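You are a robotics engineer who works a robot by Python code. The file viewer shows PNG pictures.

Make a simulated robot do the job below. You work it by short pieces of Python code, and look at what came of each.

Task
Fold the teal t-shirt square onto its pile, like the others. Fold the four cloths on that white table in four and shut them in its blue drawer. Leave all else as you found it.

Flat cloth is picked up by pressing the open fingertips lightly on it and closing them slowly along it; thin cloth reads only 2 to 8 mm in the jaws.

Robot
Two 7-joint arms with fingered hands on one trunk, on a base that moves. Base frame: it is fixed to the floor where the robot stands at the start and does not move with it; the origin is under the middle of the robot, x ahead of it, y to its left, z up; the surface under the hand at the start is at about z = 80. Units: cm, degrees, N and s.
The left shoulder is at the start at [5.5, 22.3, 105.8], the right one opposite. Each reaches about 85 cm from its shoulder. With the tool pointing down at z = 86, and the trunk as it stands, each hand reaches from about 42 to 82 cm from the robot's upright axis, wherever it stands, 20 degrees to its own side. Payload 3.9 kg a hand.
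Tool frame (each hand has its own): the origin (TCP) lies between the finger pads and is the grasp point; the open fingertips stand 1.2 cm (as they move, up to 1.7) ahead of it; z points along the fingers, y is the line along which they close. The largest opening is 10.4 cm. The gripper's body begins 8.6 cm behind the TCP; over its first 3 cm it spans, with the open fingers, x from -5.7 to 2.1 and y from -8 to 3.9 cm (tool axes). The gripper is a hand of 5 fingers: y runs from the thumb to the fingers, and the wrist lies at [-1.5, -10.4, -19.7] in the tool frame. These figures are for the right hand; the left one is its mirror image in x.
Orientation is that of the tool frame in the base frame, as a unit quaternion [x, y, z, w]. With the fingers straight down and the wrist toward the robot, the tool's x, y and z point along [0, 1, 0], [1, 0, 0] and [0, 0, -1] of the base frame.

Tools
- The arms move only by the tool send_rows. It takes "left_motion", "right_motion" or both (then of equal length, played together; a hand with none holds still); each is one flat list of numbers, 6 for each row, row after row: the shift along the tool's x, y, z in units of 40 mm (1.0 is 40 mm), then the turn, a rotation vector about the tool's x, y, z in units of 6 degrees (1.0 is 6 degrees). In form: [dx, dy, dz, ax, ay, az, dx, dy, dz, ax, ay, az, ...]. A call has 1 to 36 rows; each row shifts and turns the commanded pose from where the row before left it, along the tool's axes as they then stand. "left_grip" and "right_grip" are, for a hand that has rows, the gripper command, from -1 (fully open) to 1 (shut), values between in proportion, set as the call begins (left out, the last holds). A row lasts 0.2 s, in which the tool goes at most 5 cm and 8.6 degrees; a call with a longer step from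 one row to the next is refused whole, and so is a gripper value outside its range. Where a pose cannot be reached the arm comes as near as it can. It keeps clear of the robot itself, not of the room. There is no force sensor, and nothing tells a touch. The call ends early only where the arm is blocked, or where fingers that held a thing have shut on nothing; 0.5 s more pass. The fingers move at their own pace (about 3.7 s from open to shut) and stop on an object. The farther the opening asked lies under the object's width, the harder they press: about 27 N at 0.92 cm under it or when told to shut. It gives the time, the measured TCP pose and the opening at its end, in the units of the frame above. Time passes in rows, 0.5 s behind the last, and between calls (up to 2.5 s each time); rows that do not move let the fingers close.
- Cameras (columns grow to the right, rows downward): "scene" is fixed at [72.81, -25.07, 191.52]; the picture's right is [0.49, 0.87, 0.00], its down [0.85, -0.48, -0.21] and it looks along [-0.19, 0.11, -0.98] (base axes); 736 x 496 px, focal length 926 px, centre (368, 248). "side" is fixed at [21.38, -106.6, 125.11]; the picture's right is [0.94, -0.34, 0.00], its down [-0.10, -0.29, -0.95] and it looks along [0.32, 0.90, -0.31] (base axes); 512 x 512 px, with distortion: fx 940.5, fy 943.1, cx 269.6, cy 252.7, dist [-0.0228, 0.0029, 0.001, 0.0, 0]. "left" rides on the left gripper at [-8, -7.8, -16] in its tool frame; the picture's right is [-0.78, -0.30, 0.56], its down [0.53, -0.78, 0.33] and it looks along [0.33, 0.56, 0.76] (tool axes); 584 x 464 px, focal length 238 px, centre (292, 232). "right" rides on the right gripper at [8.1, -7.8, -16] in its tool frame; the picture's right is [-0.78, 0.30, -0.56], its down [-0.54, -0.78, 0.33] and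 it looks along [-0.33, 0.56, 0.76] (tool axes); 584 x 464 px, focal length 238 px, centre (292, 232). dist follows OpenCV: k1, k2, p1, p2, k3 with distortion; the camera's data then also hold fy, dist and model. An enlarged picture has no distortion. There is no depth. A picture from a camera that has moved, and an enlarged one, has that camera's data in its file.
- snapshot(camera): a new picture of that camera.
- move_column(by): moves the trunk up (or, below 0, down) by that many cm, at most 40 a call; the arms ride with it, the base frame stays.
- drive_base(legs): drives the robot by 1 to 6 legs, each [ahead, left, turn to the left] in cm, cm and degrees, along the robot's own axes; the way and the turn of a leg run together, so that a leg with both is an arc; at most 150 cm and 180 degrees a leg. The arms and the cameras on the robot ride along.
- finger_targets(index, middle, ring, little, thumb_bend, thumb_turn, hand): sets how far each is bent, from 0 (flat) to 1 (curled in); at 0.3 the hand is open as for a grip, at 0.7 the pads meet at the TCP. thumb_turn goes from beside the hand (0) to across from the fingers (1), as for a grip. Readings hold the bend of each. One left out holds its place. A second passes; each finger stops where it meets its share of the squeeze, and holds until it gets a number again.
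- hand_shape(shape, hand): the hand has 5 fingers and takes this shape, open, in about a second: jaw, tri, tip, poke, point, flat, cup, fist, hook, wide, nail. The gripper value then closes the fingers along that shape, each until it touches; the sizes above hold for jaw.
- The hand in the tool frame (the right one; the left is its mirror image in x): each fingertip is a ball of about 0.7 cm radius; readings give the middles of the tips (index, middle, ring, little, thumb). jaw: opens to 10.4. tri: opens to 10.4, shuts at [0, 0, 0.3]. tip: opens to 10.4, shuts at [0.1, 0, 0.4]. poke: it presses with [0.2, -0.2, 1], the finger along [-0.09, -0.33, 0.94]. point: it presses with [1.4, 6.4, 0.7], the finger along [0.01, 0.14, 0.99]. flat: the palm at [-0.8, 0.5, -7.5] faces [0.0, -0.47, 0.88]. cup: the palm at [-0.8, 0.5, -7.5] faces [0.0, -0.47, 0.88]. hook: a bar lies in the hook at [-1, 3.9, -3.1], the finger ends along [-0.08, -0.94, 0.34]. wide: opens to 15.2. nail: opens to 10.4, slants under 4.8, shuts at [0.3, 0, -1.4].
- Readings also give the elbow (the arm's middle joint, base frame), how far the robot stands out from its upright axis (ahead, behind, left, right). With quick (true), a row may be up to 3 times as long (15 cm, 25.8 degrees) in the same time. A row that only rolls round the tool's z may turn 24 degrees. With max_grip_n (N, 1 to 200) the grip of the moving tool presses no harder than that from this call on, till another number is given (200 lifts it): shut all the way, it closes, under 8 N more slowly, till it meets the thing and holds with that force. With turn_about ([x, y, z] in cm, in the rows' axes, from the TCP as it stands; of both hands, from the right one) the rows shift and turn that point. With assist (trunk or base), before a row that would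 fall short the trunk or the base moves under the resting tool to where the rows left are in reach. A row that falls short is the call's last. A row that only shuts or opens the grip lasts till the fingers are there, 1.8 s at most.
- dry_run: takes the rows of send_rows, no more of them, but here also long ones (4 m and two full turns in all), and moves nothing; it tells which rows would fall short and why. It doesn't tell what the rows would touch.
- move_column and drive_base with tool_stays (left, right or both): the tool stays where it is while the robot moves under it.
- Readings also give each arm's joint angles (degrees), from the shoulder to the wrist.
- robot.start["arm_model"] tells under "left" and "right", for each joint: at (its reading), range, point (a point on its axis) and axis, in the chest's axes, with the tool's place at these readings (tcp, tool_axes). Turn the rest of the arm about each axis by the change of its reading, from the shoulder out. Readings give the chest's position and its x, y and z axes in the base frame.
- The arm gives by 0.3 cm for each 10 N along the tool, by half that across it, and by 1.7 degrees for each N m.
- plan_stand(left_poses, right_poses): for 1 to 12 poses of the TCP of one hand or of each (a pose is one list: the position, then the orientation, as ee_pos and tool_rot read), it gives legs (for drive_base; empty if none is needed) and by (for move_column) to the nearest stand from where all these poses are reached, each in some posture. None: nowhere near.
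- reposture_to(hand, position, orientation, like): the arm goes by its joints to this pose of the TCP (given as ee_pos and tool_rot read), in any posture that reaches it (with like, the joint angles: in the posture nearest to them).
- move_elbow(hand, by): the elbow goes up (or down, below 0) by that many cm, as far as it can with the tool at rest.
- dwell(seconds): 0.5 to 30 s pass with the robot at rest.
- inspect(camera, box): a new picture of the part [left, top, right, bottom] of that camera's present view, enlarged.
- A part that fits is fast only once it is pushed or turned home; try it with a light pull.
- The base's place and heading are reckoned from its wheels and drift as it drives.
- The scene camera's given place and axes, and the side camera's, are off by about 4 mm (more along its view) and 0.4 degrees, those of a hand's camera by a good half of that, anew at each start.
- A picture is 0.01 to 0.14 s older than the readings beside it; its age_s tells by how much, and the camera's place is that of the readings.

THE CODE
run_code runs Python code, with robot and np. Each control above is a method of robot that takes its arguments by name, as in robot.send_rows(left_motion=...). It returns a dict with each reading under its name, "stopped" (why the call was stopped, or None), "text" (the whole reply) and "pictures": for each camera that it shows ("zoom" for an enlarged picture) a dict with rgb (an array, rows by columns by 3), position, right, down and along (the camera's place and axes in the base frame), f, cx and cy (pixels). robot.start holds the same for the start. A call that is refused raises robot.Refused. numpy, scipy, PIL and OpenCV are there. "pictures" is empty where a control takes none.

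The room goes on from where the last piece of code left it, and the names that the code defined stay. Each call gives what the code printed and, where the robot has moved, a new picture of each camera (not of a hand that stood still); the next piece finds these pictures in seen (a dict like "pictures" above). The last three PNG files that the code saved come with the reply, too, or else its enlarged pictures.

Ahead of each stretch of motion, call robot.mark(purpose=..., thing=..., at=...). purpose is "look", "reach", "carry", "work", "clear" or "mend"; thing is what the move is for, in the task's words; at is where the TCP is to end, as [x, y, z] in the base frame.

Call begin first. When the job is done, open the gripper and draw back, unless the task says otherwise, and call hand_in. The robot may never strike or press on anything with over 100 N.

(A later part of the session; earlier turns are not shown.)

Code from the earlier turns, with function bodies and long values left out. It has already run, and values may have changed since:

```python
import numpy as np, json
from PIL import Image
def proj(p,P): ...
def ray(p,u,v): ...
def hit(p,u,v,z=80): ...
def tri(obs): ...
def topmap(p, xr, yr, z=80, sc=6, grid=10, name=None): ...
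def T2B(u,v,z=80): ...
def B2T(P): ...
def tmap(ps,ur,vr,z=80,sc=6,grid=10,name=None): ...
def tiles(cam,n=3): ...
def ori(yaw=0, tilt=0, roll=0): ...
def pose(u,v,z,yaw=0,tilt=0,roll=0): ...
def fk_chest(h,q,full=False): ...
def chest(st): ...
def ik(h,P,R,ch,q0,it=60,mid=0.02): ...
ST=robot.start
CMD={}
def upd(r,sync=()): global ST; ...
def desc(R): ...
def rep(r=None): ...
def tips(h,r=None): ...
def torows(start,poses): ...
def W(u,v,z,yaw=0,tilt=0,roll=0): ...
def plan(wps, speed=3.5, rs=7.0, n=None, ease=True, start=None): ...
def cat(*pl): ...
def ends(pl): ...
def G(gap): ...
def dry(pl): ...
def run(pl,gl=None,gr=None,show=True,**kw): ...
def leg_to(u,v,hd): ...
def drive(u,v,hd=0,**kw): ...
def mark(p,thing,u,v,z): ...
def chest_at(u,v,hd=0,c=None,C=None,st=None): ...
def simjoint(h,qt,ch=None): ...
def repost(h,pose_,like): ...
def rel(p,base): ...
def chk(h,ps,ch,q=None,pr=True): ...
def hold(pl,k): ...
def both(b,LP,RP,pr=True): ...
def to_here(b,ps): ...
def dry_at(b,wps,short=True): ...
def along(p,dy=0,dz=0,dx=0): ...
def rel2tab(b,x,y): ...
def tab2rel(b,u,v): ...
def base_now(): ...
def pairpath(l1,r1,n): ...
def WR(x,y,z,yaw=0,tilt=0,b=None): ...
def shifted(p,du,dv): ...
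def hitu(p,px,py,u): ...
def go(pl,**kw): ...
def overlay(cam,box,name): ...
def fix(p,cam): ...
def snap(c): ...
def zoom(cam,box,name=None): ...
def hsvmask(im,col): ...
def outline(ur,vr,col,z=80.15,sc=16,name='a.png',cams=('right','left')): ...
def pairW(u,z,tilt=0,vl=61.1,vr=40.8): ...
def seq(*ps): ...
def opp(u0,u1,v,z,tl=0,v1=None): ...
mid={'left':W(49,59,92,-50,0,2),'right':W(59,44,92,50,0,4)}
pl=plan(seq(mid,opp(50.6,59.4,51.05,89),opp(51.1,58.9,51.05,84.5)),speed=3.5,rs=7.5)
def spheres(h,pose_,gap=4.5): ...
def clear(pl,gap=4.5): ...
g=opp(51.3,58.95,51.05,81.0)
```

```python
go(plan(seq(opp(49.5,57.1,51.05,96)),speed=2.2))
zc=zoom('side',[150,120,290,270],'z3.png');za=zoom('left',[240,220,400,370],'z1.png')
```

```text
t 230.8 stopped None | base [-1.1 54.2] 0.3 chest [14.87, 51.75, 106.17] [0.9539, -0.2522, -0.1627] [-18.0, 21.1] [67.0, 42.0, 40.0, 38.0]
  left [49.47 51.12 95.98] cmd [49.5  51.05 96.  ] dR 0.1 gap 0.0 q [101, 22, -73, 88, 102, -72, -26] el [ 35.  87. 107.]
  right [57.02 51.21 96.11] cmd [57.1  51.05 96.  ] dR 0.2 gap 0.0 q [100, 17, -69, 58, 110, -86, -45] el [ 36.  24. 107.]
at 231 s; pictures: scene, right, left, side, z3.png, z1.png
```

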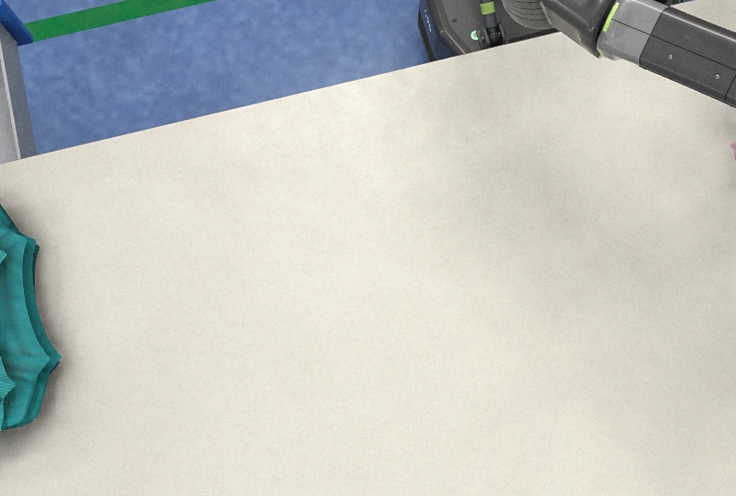

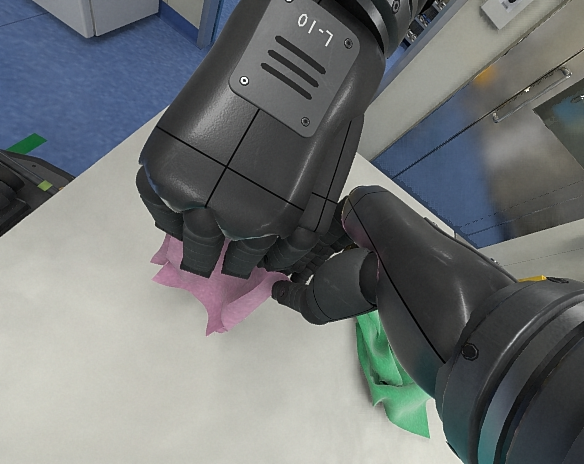

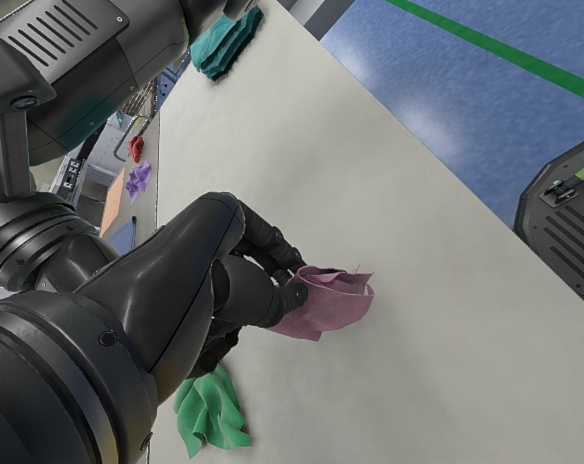

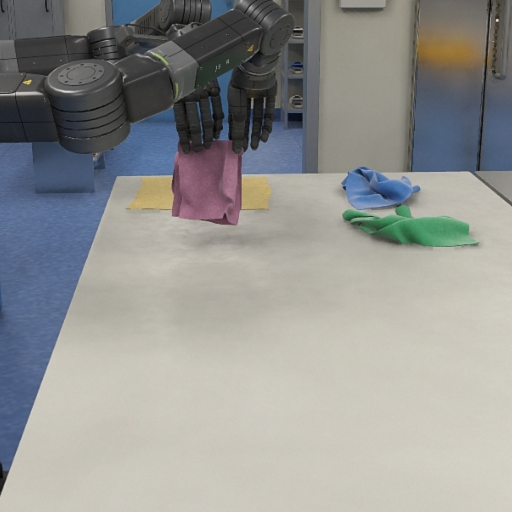

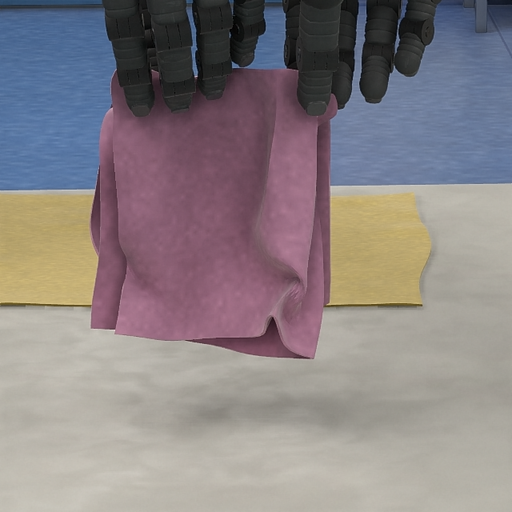

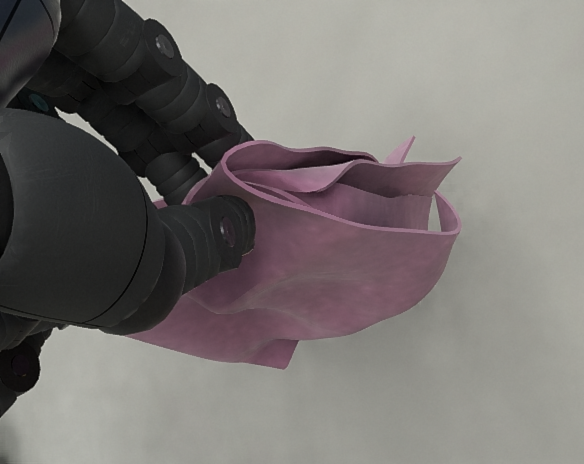

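```python
mark('carry','pink cloth',13,-56,63)
drive(-36.5,-45,0)
tmap([snap('left')],(-5,45),(-95,-30),z=61.3,sc=12,grid=5,name='a.png')
tmap([snap('right')],(-5,45),(-95,-30),z=61.3,sc=12,grid=5,name='b.png')
```

```text
t 237.1 stopped None | base [-36.8 -44.9] -0.1 chest [-45.33, -34.5, 106.17] [0.9515, -0.2611, -0.1626] [-18.0, 21.2] [67.0, 42.0, 40.0, 38.0]
  left [ 13.94 -48.39  95.98] cmd [ 13.94 -48.39  95.98] dR 0.0 gap 0.0 q [101, 22, -73, 88, 102, -72, -26] el [  0. -12. 107.]
  right [ 21.51 -48.3   96.08] cmd [ 21.51 -48.3   96.08] dR 0.0 gap 0.0 q [100, 17, -69, 58, 110, -86, -45] el [  1. -75. 107.]
at 238 s; pictures: scene, right, left, side, a.png, b.png
```

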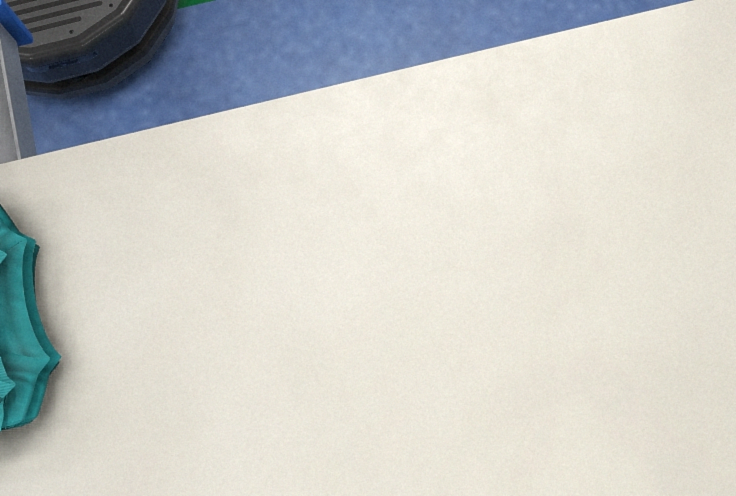

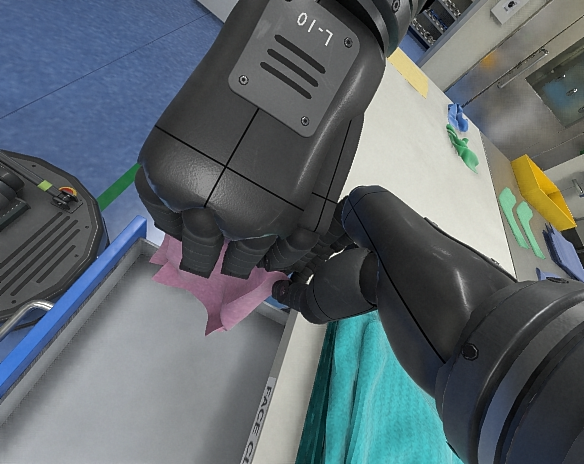

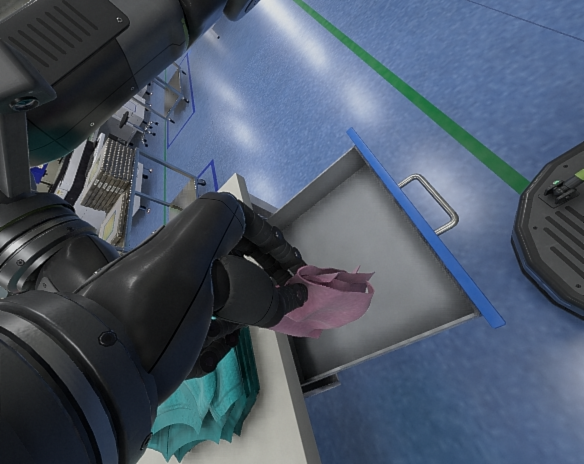

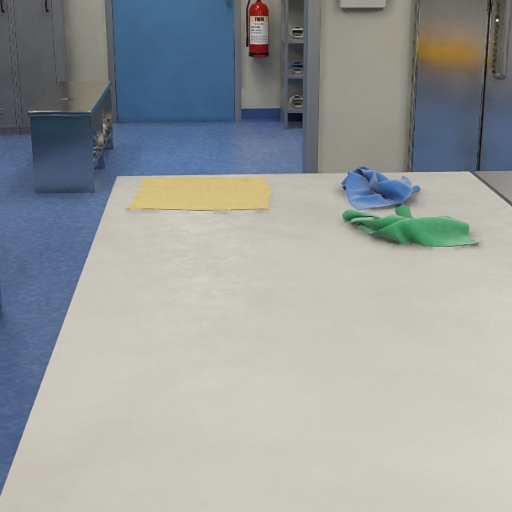

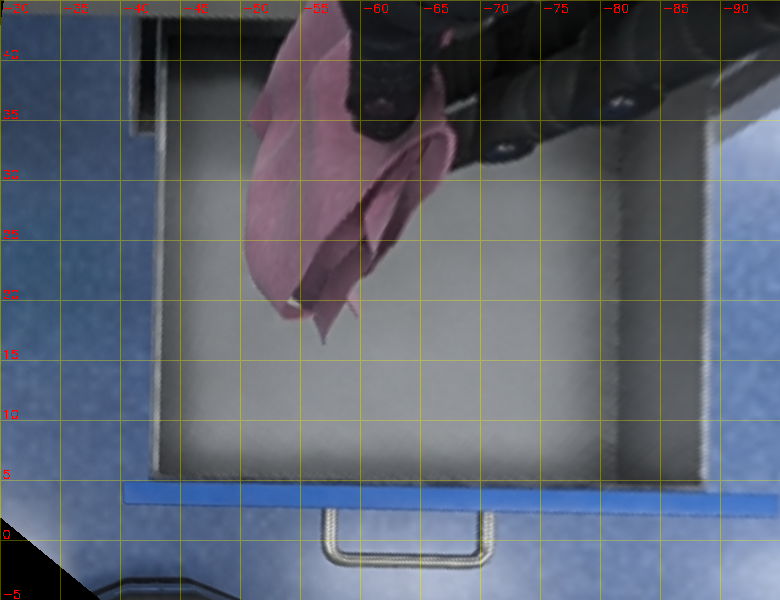

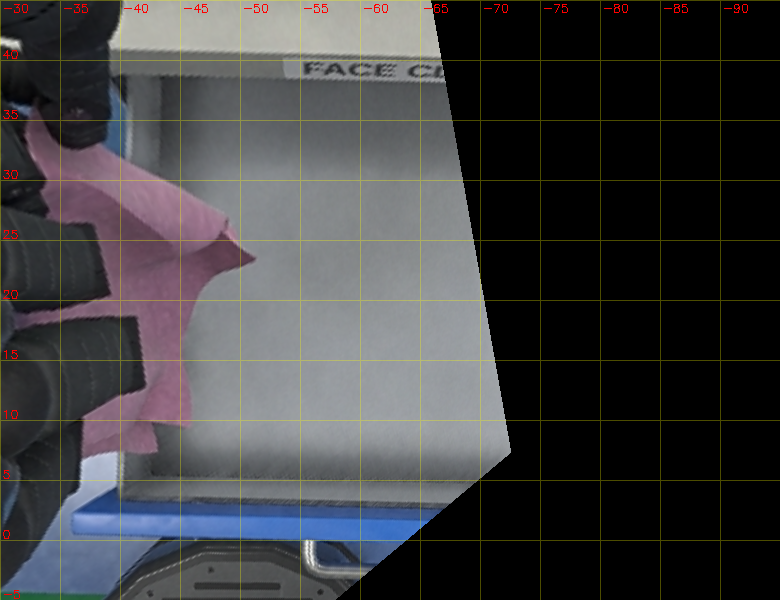

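```python
def oppd(v,z,tl=0,u0=13.0,du=7.6): return opp(u0,u0+du,v,z,tl)
pl=plan(seq(oppd(-46.5,84),oppd(-46.2,75.5),oppd(-47.3,72.8),oppd(-50,70.6,-2),oppd(-55.5,66.3,-6),oppd(-59.3,63.4,-10)),speed=2.4)
print(clear(pl,0).min())
go(pl)
za=zoom('left',[200,180,440,400],'z1.png')
```

```text
0.8
t 244.4 stopped None | base [-36.8 -44.9] -0.1 chest [-45.41, -34.61, 106.2] [0.9517, -0.2609, -0.1618] [-18.0, 21.2] [64.0, 42.0, 28.0, 41.0]
  left [ 12.93 -59.38  63.38] cmd [ 13.  -59.3  63.4] dR 0.3 gap 0.0 q [75, -3, -92, 60, 78, -52, -31] el [ -1. -26.  92.]
  right [ 20.54 -59.41  63.36] cmd [ 20.6 -59.3  63.4] dR 0.3 gap 0.0 q [66, 24, -65, 42, 111, -72, -88] el [ -5. -79.  90.]
at 244 s; pictures: scene, right, left, side, z1.png
```

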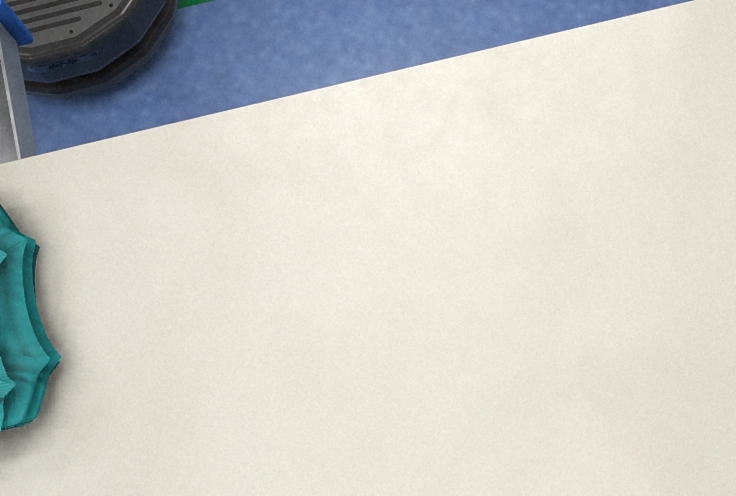

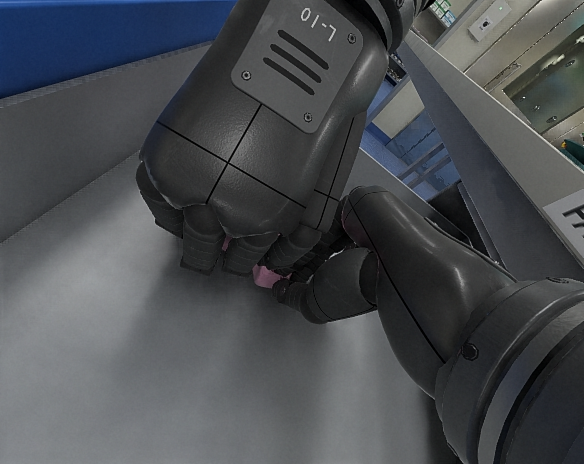

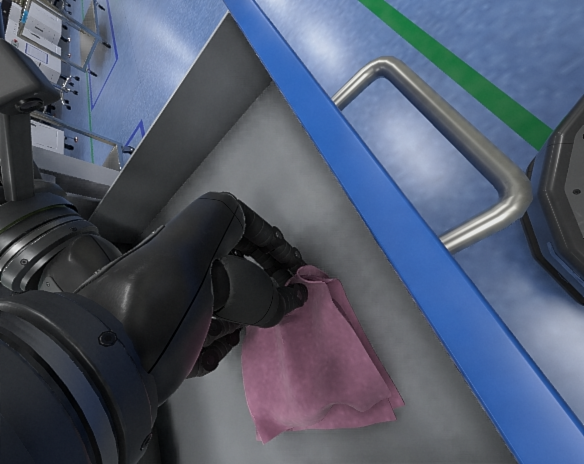

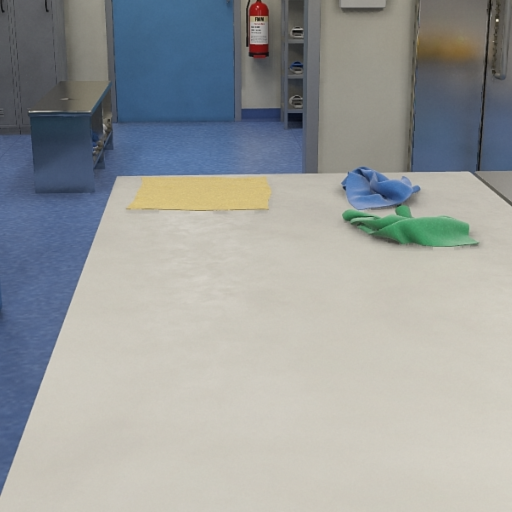

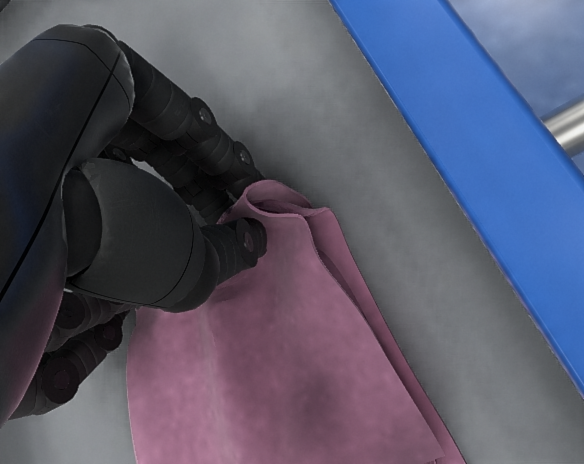

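```python
mark('clear','pink cloth',14,-50,97)
p1=plan(seq(oppd(-60.6,63.9,-10)),n=6,ease=False)
p2=plan(seq(oppd(-61.2,67,-8),{'left':W(12.3,-57,78,-88,-3,5),'right':W(20.6,-59,78,88,3,5)}),speed=3.5,start=ends(p1))
print(clear(cat(p1,p2),3.5))
go(cat(p1,p2),gl=3.5,gr=3.5)
su,sv=outline((0,32),(-70,-38),'pink',z=62.0,sc=20)
za=zoom('left',[230,200,430,400],'z1.png')
```

```text
[0.8 0.8 0.8 0.8 0.8 0.8 0.8 0.8 0.9 1.2 1.7 1.7]
t 247.4 stopped None | base [-36.8 -44.9] -0.1 chest [-45.36, -34.59, 106.18] [0.9516, -0.261, -0.1624] [-18.0, 21.2] [65.0, 42.0, 32.0, 46.0]
  left [ 12.29 -57.05  77.99] cmd [ 12.3 -57.   78. ] dR 0.2 gap 3.5 q [85, 10, -84, 84, 81, -58, -19] el [  1. -19.  98.]
  right [ 20.58 -59.17  78.07] cmd [ 20.6 -59.   78. ] dR 0.2 gap 3.58 q [79, 33, -68, 66, 107, -76, -61] el [ -4. -84.  97.]
at 247 s; pictures: scene, right, left, side, a.png, z1.png
```

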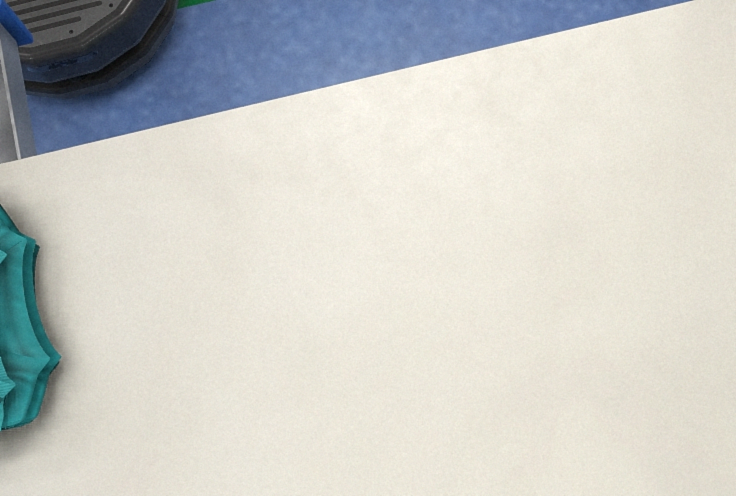

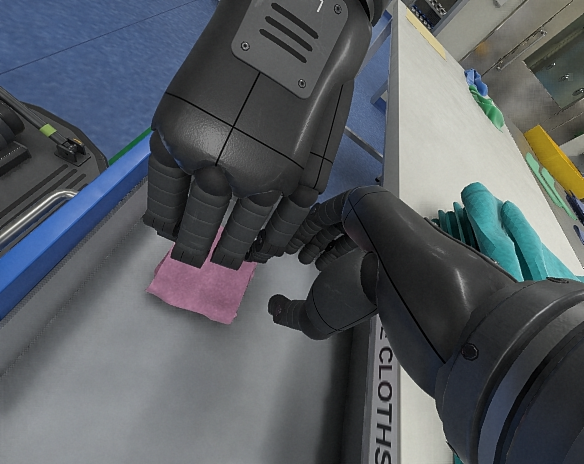

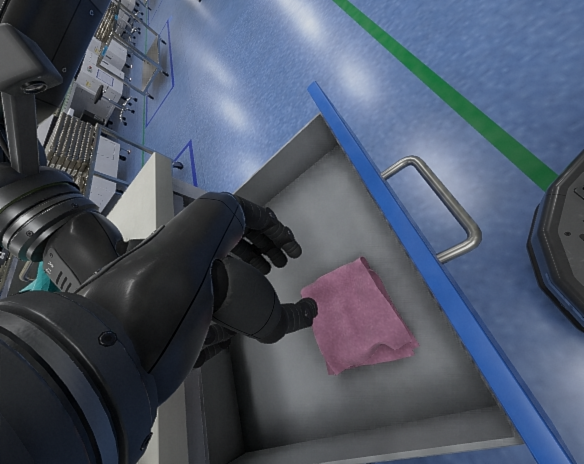

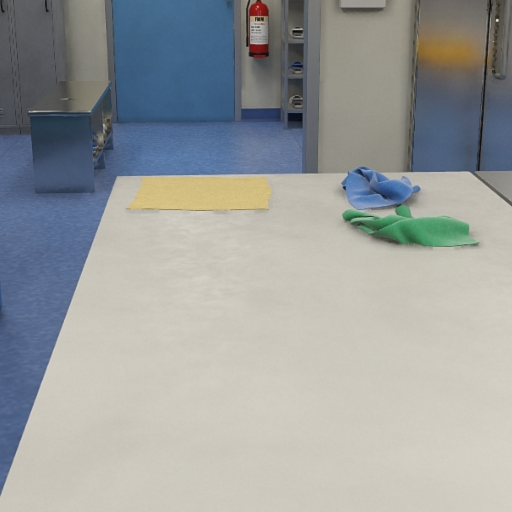

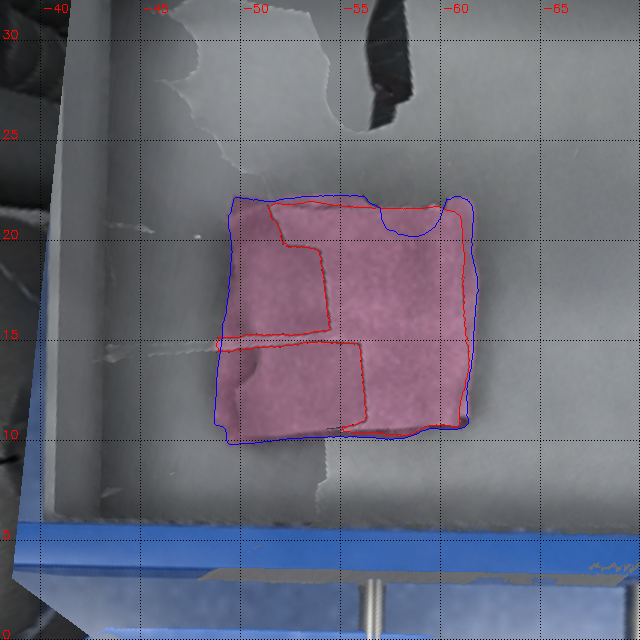

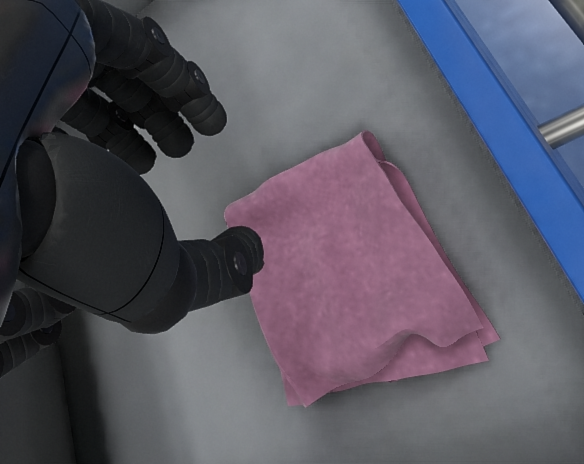

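```python
def ready(x=49,y=13,z=96):
    b=base_now()
    def R_(y_,yaw,roll): return W(*rel2tab(b,x,y_),z,b[2]+yaw,0,roll)
    return {'left':R_(y,-5,-2),'right':R_(-y,5,2)}
mark('reach','yellow cloth',50,83,81)
pl=plan(seq({'left':W(11,-47,87,-60,0,3),'right':W(19,-61,87,62,0,4)},ready()),speed=4.2,rs=7.8)
print(clear(pl,3.5))
go(pl,show=False)
drive(-1.5,81,0)
su,sv=outline((28,72),(62,105),'yellow')
```

```text
[ 1.5  1.9  3.5  6.4  8.9 10.8 12.6 13.6 11.9 10.1  8.3  6.8  6.1]
t 257.2 stopped None | base [-0.2 83.3] -0.5 chest [23.38, 79.68, 106.17] [0.9502, -0.2666, -0.1615] [-18.0, 21.2] [55.0, 42.0, 51.0, 51.0]
  left [48.75 95.92 96.  ] cmd [48.75 95.92 96.  ] dR 0.0 gap 3.5 q [102, 45, -73, 120, 68, -90, 68] el [ 30. 127. 107.]
  right [48.56 69.88 96.04] cmd [48.56 69.88 96.04] dR 0.0 gap 3.58 q [104, 45, -75, 120, 68, -89, 69] el [ 30.  39. 108.]
at 257 s; pictures: scene, right, left, side, a.png
```

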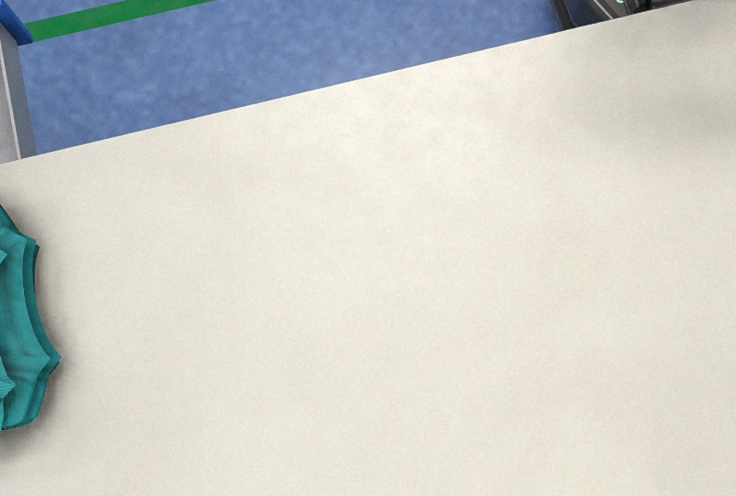

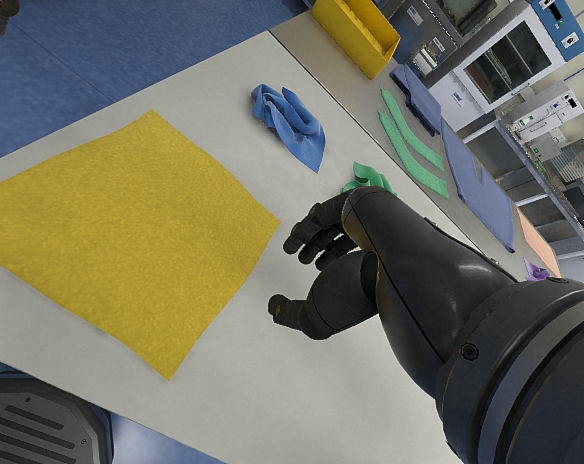

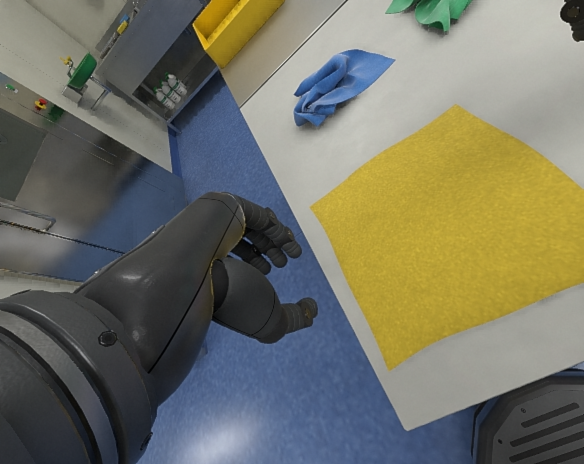

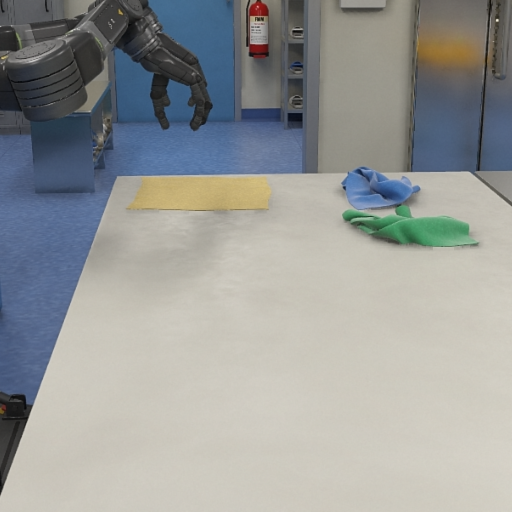

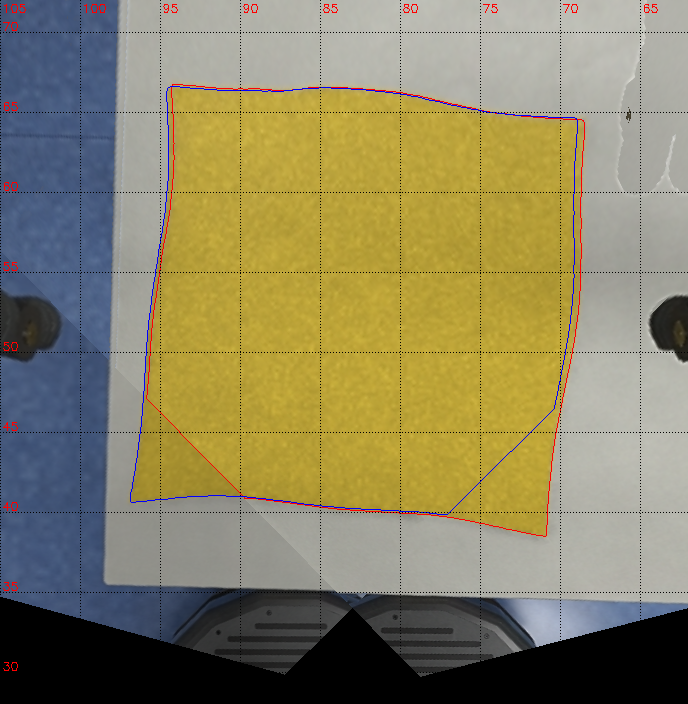

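```python
def pair(ul,vl,ur,vr,z,tilt=0,toe=5,zr=None):
    yaw=-np.degrees(np.arctan2(ul-ur,vl-vr))
    return {'left':W(ul,vl,z,yaw-toe,tilt,-3),'right':W(ur,vr,z if zr is None else zr,yaw+toe,tilt,3)}
def dz(p,d): return {h:along(v,dz=d) for h,v in p.items()}
def pinch(g,gap,via=None,gr=None,n_close=None):
    pl=plan(seq(*((via or [])+[dz(g,3)])),speed=3.8,rs=7.5)
    pl=cat(pl,plan(seq(g),n=3,ease=False,start=ends(pl)))
    if len(g)==2: print('clear',clear(pl,gap).min())
    go(pl,gl=gap,gr=gap if gr is None else gr,show=False)
    print({h:B2T(ST[h+'_ee_pos']).round(2) for h in g})
    run(hold(seq(dz(g,0.05)),n_close or int(gap/0.56)+1),gl=0,gr=0,max_grip_n=8)
    print([np.array(ST[h+'_fingertips'])[[0,1,4],1] for h in g])
g=pair(53.65,93.0,51.7,71.7,80.9)
pinch(g,4.4)
za=zoom('right',[170,190,380,370],'z1.png');zb=zoom('left',[220,190,430,370],'z2.png')
```

```text
clear 2.1
{'left': array([53.7 , 93.02, 81.19]), 'right': array([51.82, 71.78, 81.24])}
t 263.4 stopped None | base [-0.2 83.2] -0.5 chest [23.32, 79.76, 106.09] [0.9502, -0.2666, -0.1616] [-18.0, 21.2] [58.0, 42.0, 49.0, 49.0]
  left [53.72 92.97 81.33] cmd [53.65 93.   80.95] dR 0.4 gap 0.0 q [86, 41, -82, 111, 49, -72, 64] el [ 31. 125. 100.]
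  right [51.75 71.88 81.27] cmd [51.7  71.7  80.95] dR 0.4 gap 0.0 q [88, 40, -85, 115, 46, -79, 78] el [ 31.  41. 100.]
[array([ 0.3 ,  0.31, -1.13]), array([ 0.38,  0.43, -1.12])]
at 263 s; pictures: scene, right, left, side, z1.png, z2.png
```

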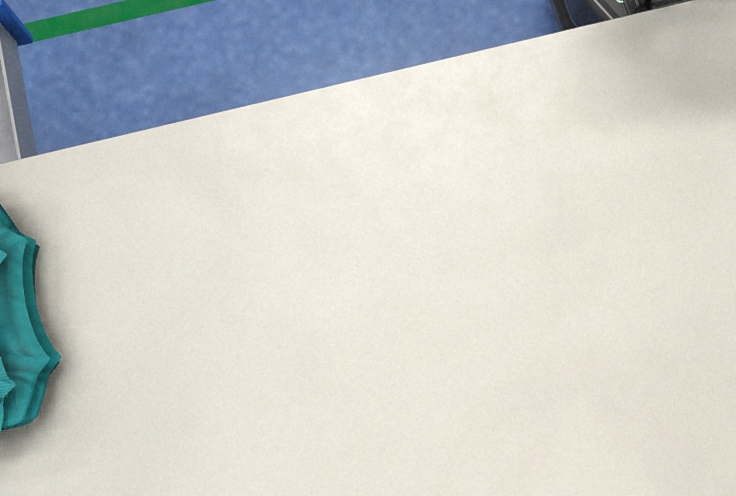

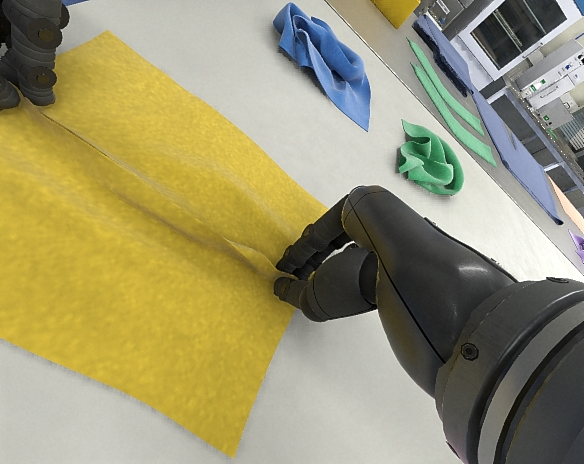

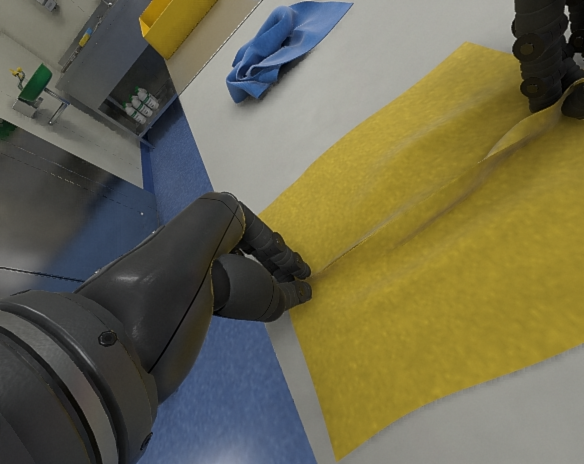

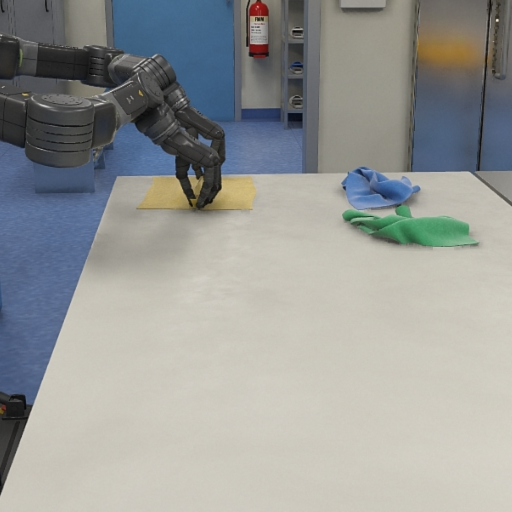

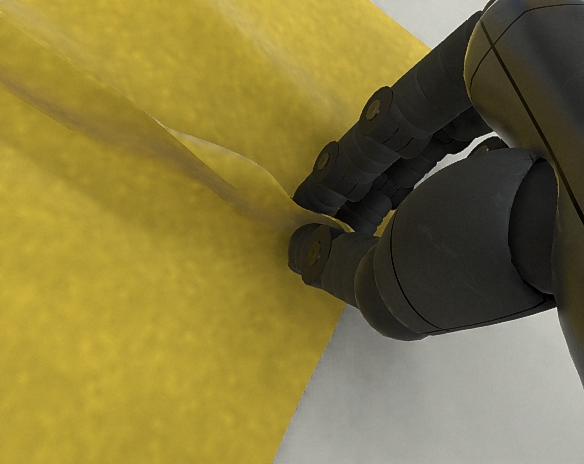

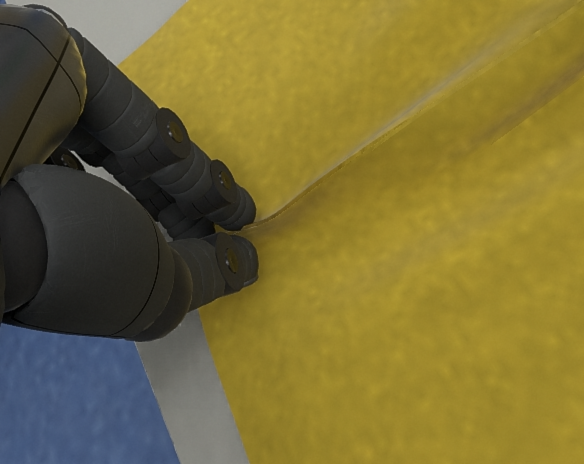

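```python
import inspect as _i
rep()
```

```text
t 263.4 stopped None | base [-0.2 83.2] -0.5 chest [23.32, 79.76, 106.09] [0.9502, -0.2666, -0.1616] [-18.0, 21.2] [58.0, 42.0, 49.0, 49.0]
  left [53.72 92.97 81.33] cmd [53.65 93.   80.95] dR 0.4 gap 0.0 q [86, 41, -82, 111, 49, -72, 64] el [ 31. 125. 100.]
  right [51.75 71.88 81.27] cmd [51.7  71.7  80.95] dR 0.4 gap 0.0 q [88, 40, -85, 115, 46, -79, 78] el [ 31.  41. 100.]
at 263 s; pictures: none, as the robot has not moved
```

```python
Image.fromarray(snap('left')['rgb']).save('a.png');Image.fromarray(snap('right')['rgb']).save('b.png');Image.fromarray(snap('side')['rgb']).save('c.png')
```

```text
at 263 s; pictures: a.png, b.png, c.png
```

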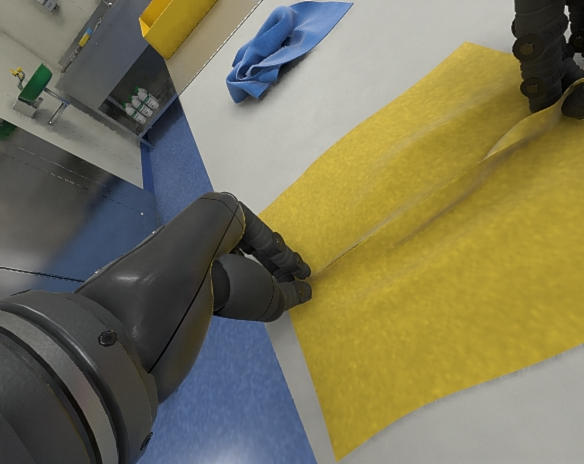

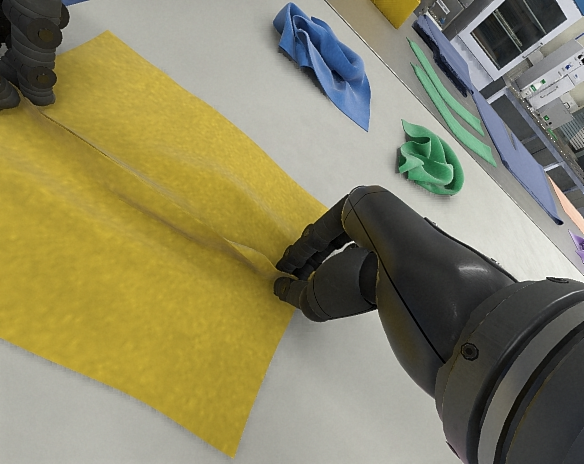

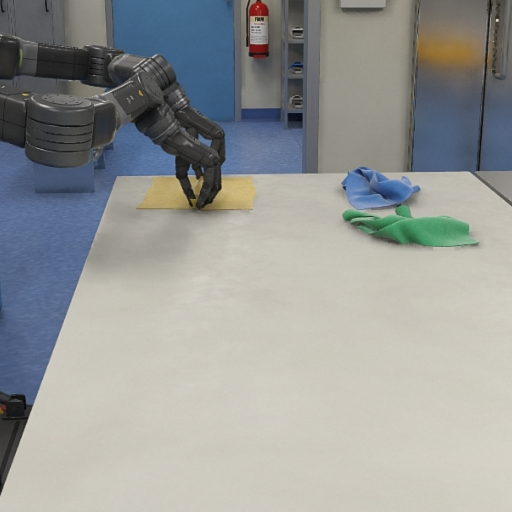

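```python
mark('work','yellow cloth',47,80,94)
pl=plan(seq(pair(53.3,92.9,51.5,71.7,85),pair(47.2,91.1,47.2,69.9,94)),speed=2.2)
go(pl)
Image.fromarray(snap('left')['rgb']).save('a.png');Image.fromarray(snap('right')['rgb']).save('b.png');zoom('side',[90,80,290,280],'c.png');None
```

```text
t 265.7 stopped None | base [-0.2 83.3] -0.5 chest [23.45, 79.69, 106.07] [0.9499, -0.2665, -0.163] [-18.0, 21.2] [52.0, 42.0, 48.0, 52.0]
  left [47.23 91.11 93.92] cmd [47.2 91.1 94. ] dR 0.2 gap 0.0 q [100, 38, -75, 122, 63, -93, 77] el [ 33. 124. 106.]
  right [47.2  69.93 93.97] cmd [47.2 69.9 94. ] dR 0.4 gap 0.0 q [101, 47, -75, 124, 65, -88, 71] el [ 29.  38. 107.]
at 266 s; pictures: scene, right, left, side, a.png, b.png, c.png
```

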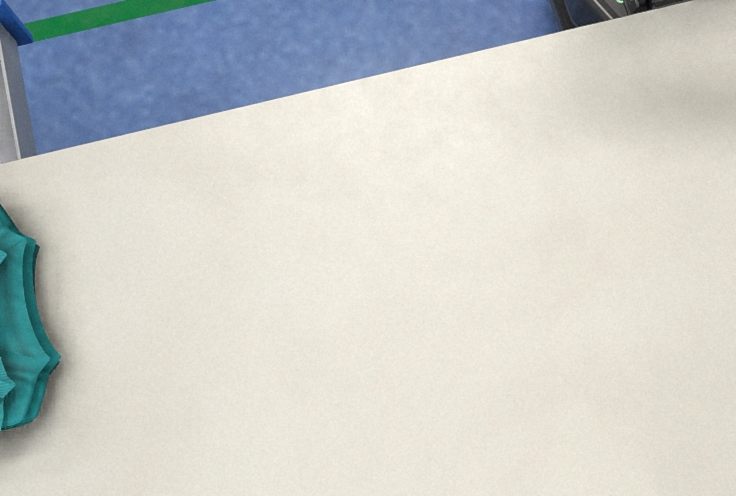

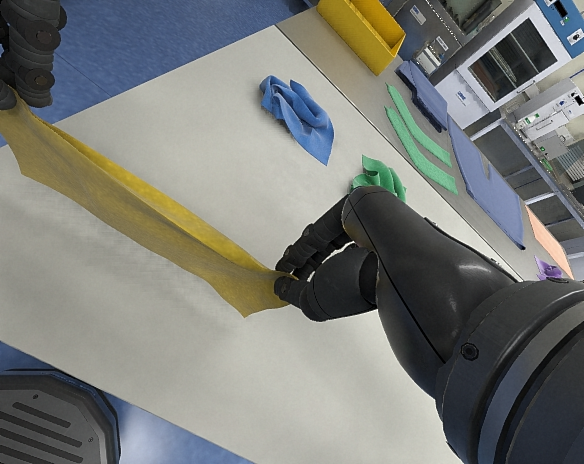

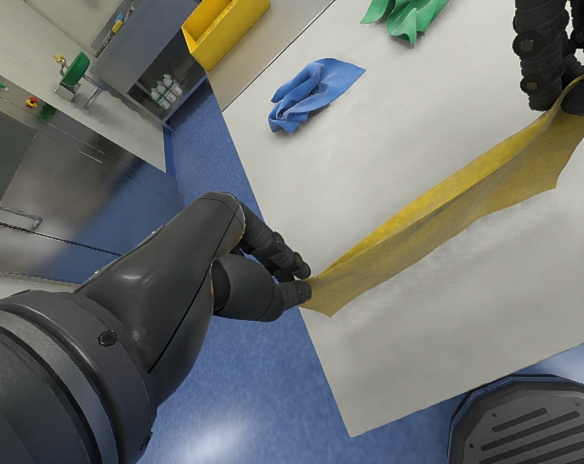

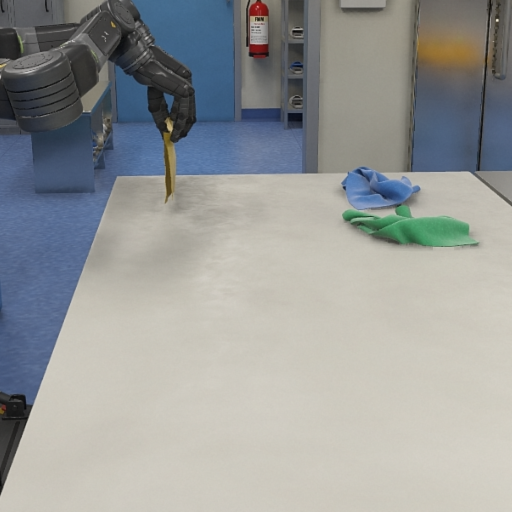

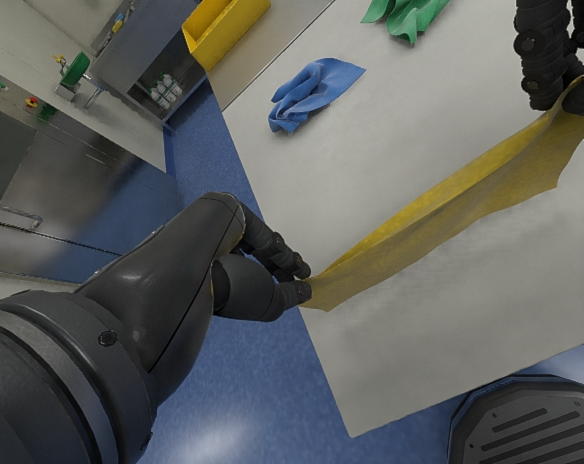

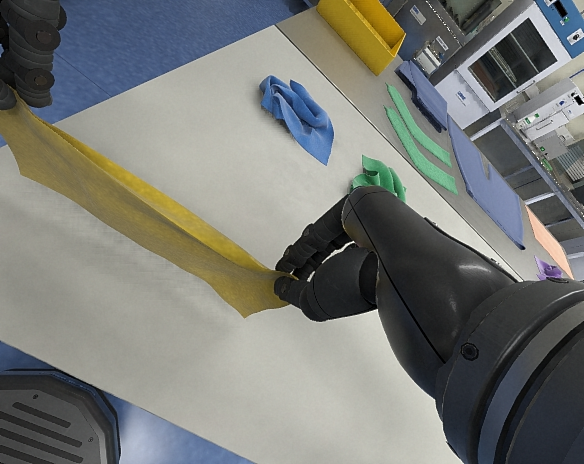

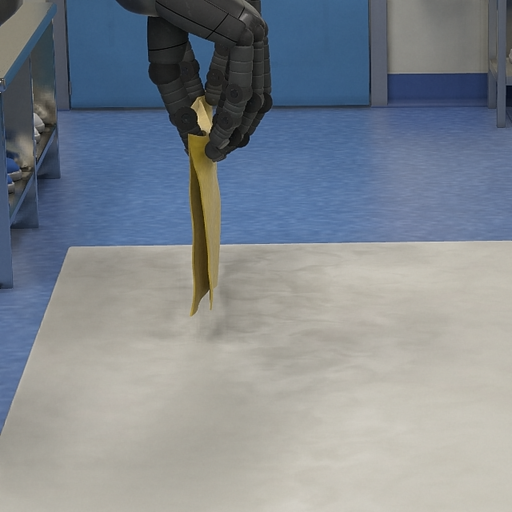

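```python
u0=47.2;vl,vr=91.1,69.9
mark('work','yellow cloth',u0+13.5,80.5,82)
P=lambda du,z,t=0: pairW(u0+du,z,t,vl,vr)
pl=plan(seq(P(1.5,92),P(4,90),P(9.5,85.5,-5),P(13.5,82,-10)),speed=2.0)
go(pl)
zoom('side',[120,120,320,320],'c.png');None
```

```text
t 269.3 stopped None | base [-0.2 83.3] -0.5 chest [23.51, 79.69, 106.19] [0.95, -0.2666, -0.1624] [-18.0, 21.2] [67.0, 42.0, 43.0, 46.0]
  left [60.75 91.16 81.94] cmd [60.7 91.1 82. ] dR 0.1 gap 0.0 q [90, 27, -81, 84, 62, -76, 54] el [ 35. 118. 101.]
  right [60.74 69.98 82.  ] cmd [60.7 69.9 82. ] dR 0.2 gap 0.0 q [91, 33, -82, 86, 64, -73, 50] el [ 33.  44. 102.]
at 269 s; pictures: scene, right, left, side, c.png
```

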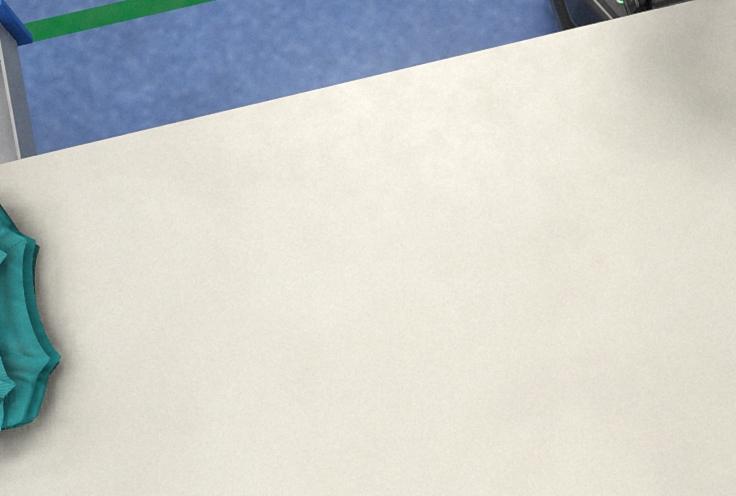

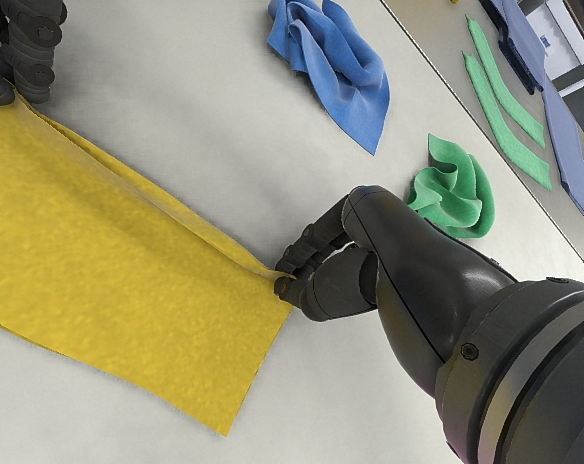

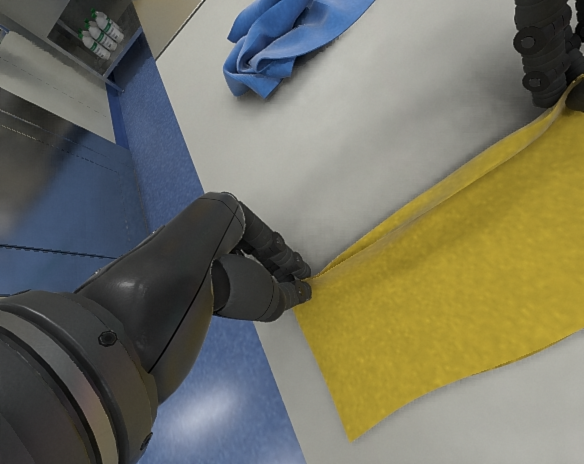

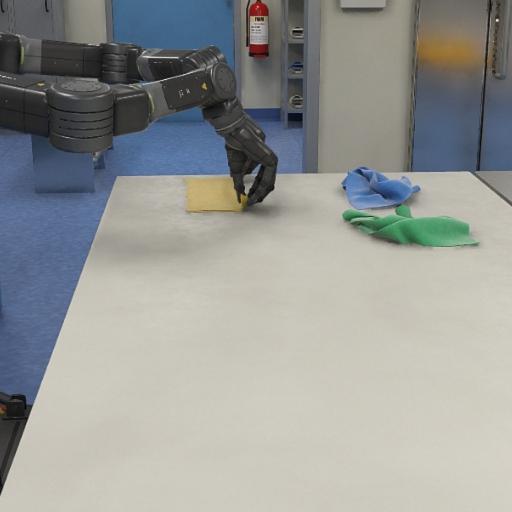

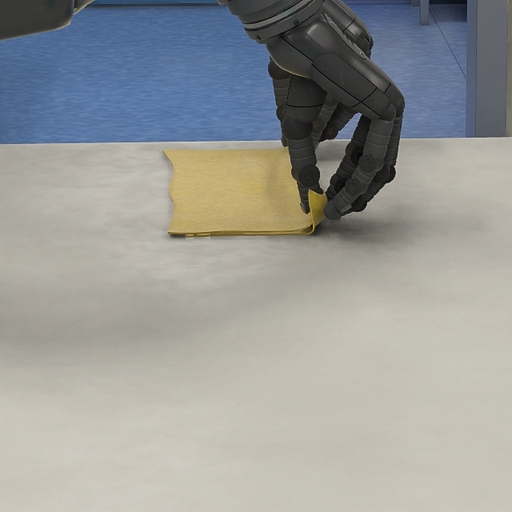

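```python
mark('clear','yellow cloth',55,80.5,92)
run(plan(seq(P(14.8,82.1,-10)),n=6,ease=False),gl=3.5,gr=3.5,show=False)
nxt={'left':W(53,92,92,-25,0,0),'right':W(58,69.5,92,25,0,3)}
pl=plan(seq(P(14.8,85,-8),nxt),speed=3.2)
go(pl,gl=4.5,gr=4.5)
su,sv=outline((42,68),(62,98),'yellow',z=80.3)
for v in(71,75,80.5,86,90):print(v,su(v))
for u in (50,52,55,58,59.5):print(u,sv(u))
```

```text
t 272.7 stopped None | base [-0.2 83.3] -0.5 chest [23.47, 79.7, 106.17] [0.9501, -0.2666, -0.1622] [-18.0, 21.2] [65.0, 42.0, 49.0, 50.0]
  left [52.99 92.08 91.92] cmd [53. 92. 92.] dR 0.3 gap 4.3 q [96, 40, -75, 110, 66, -77, 45] el [ 32. 125. 105.]
  right [58.07 69.52 91.97] cmd [58.  69.5 92. ] dR 0.2 gap 4.31 q [97, 42, -75, 97, 73, -70, 32] el [ 31.  40. 105.]
71 [(np.float64(49.88), np.float64(62.94)), (np.float64(49.94), np.float64(63.25))]
75 [(np.float64(50.25), np.float64(62.75)), (np.float64(50.31), np.float64(62.94))]
80.5 [(np.float64(49.88), np.float64(62.56)), (np.float64(49.94), np.float64(62.75))]
86 [(np.float64(50.44), np.float64(61.88)), (np.float64(50.38), np.float64(62.12))]
90 [(np.float64(50.44), np.float64(62.0)), (np.float64(50.44), np.float64(62.19))]
50 [(np.float64(67.94), np.float64(93.94)), (np.float64(68.12), np.float64(94.0))]
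52 [(np.float64(67.88), np.float64(93.69)), (np.float64(68.19), np.float64(93.75))]
55 [(np.float64(67.81), np.float64(93.44)), (np.float64(68.19), np.float64(93.5))]
58 [(np.float64(67.62), np.float64(93.25)), (np.float64(68.0), np.float64(93.5))]
59.5 [(np.float64(67.5), np.float64(93.38)), (np.float64(67.81), np.float64(93.44))]
at 273 s; pictures: scene, right, left, side, a.png
```

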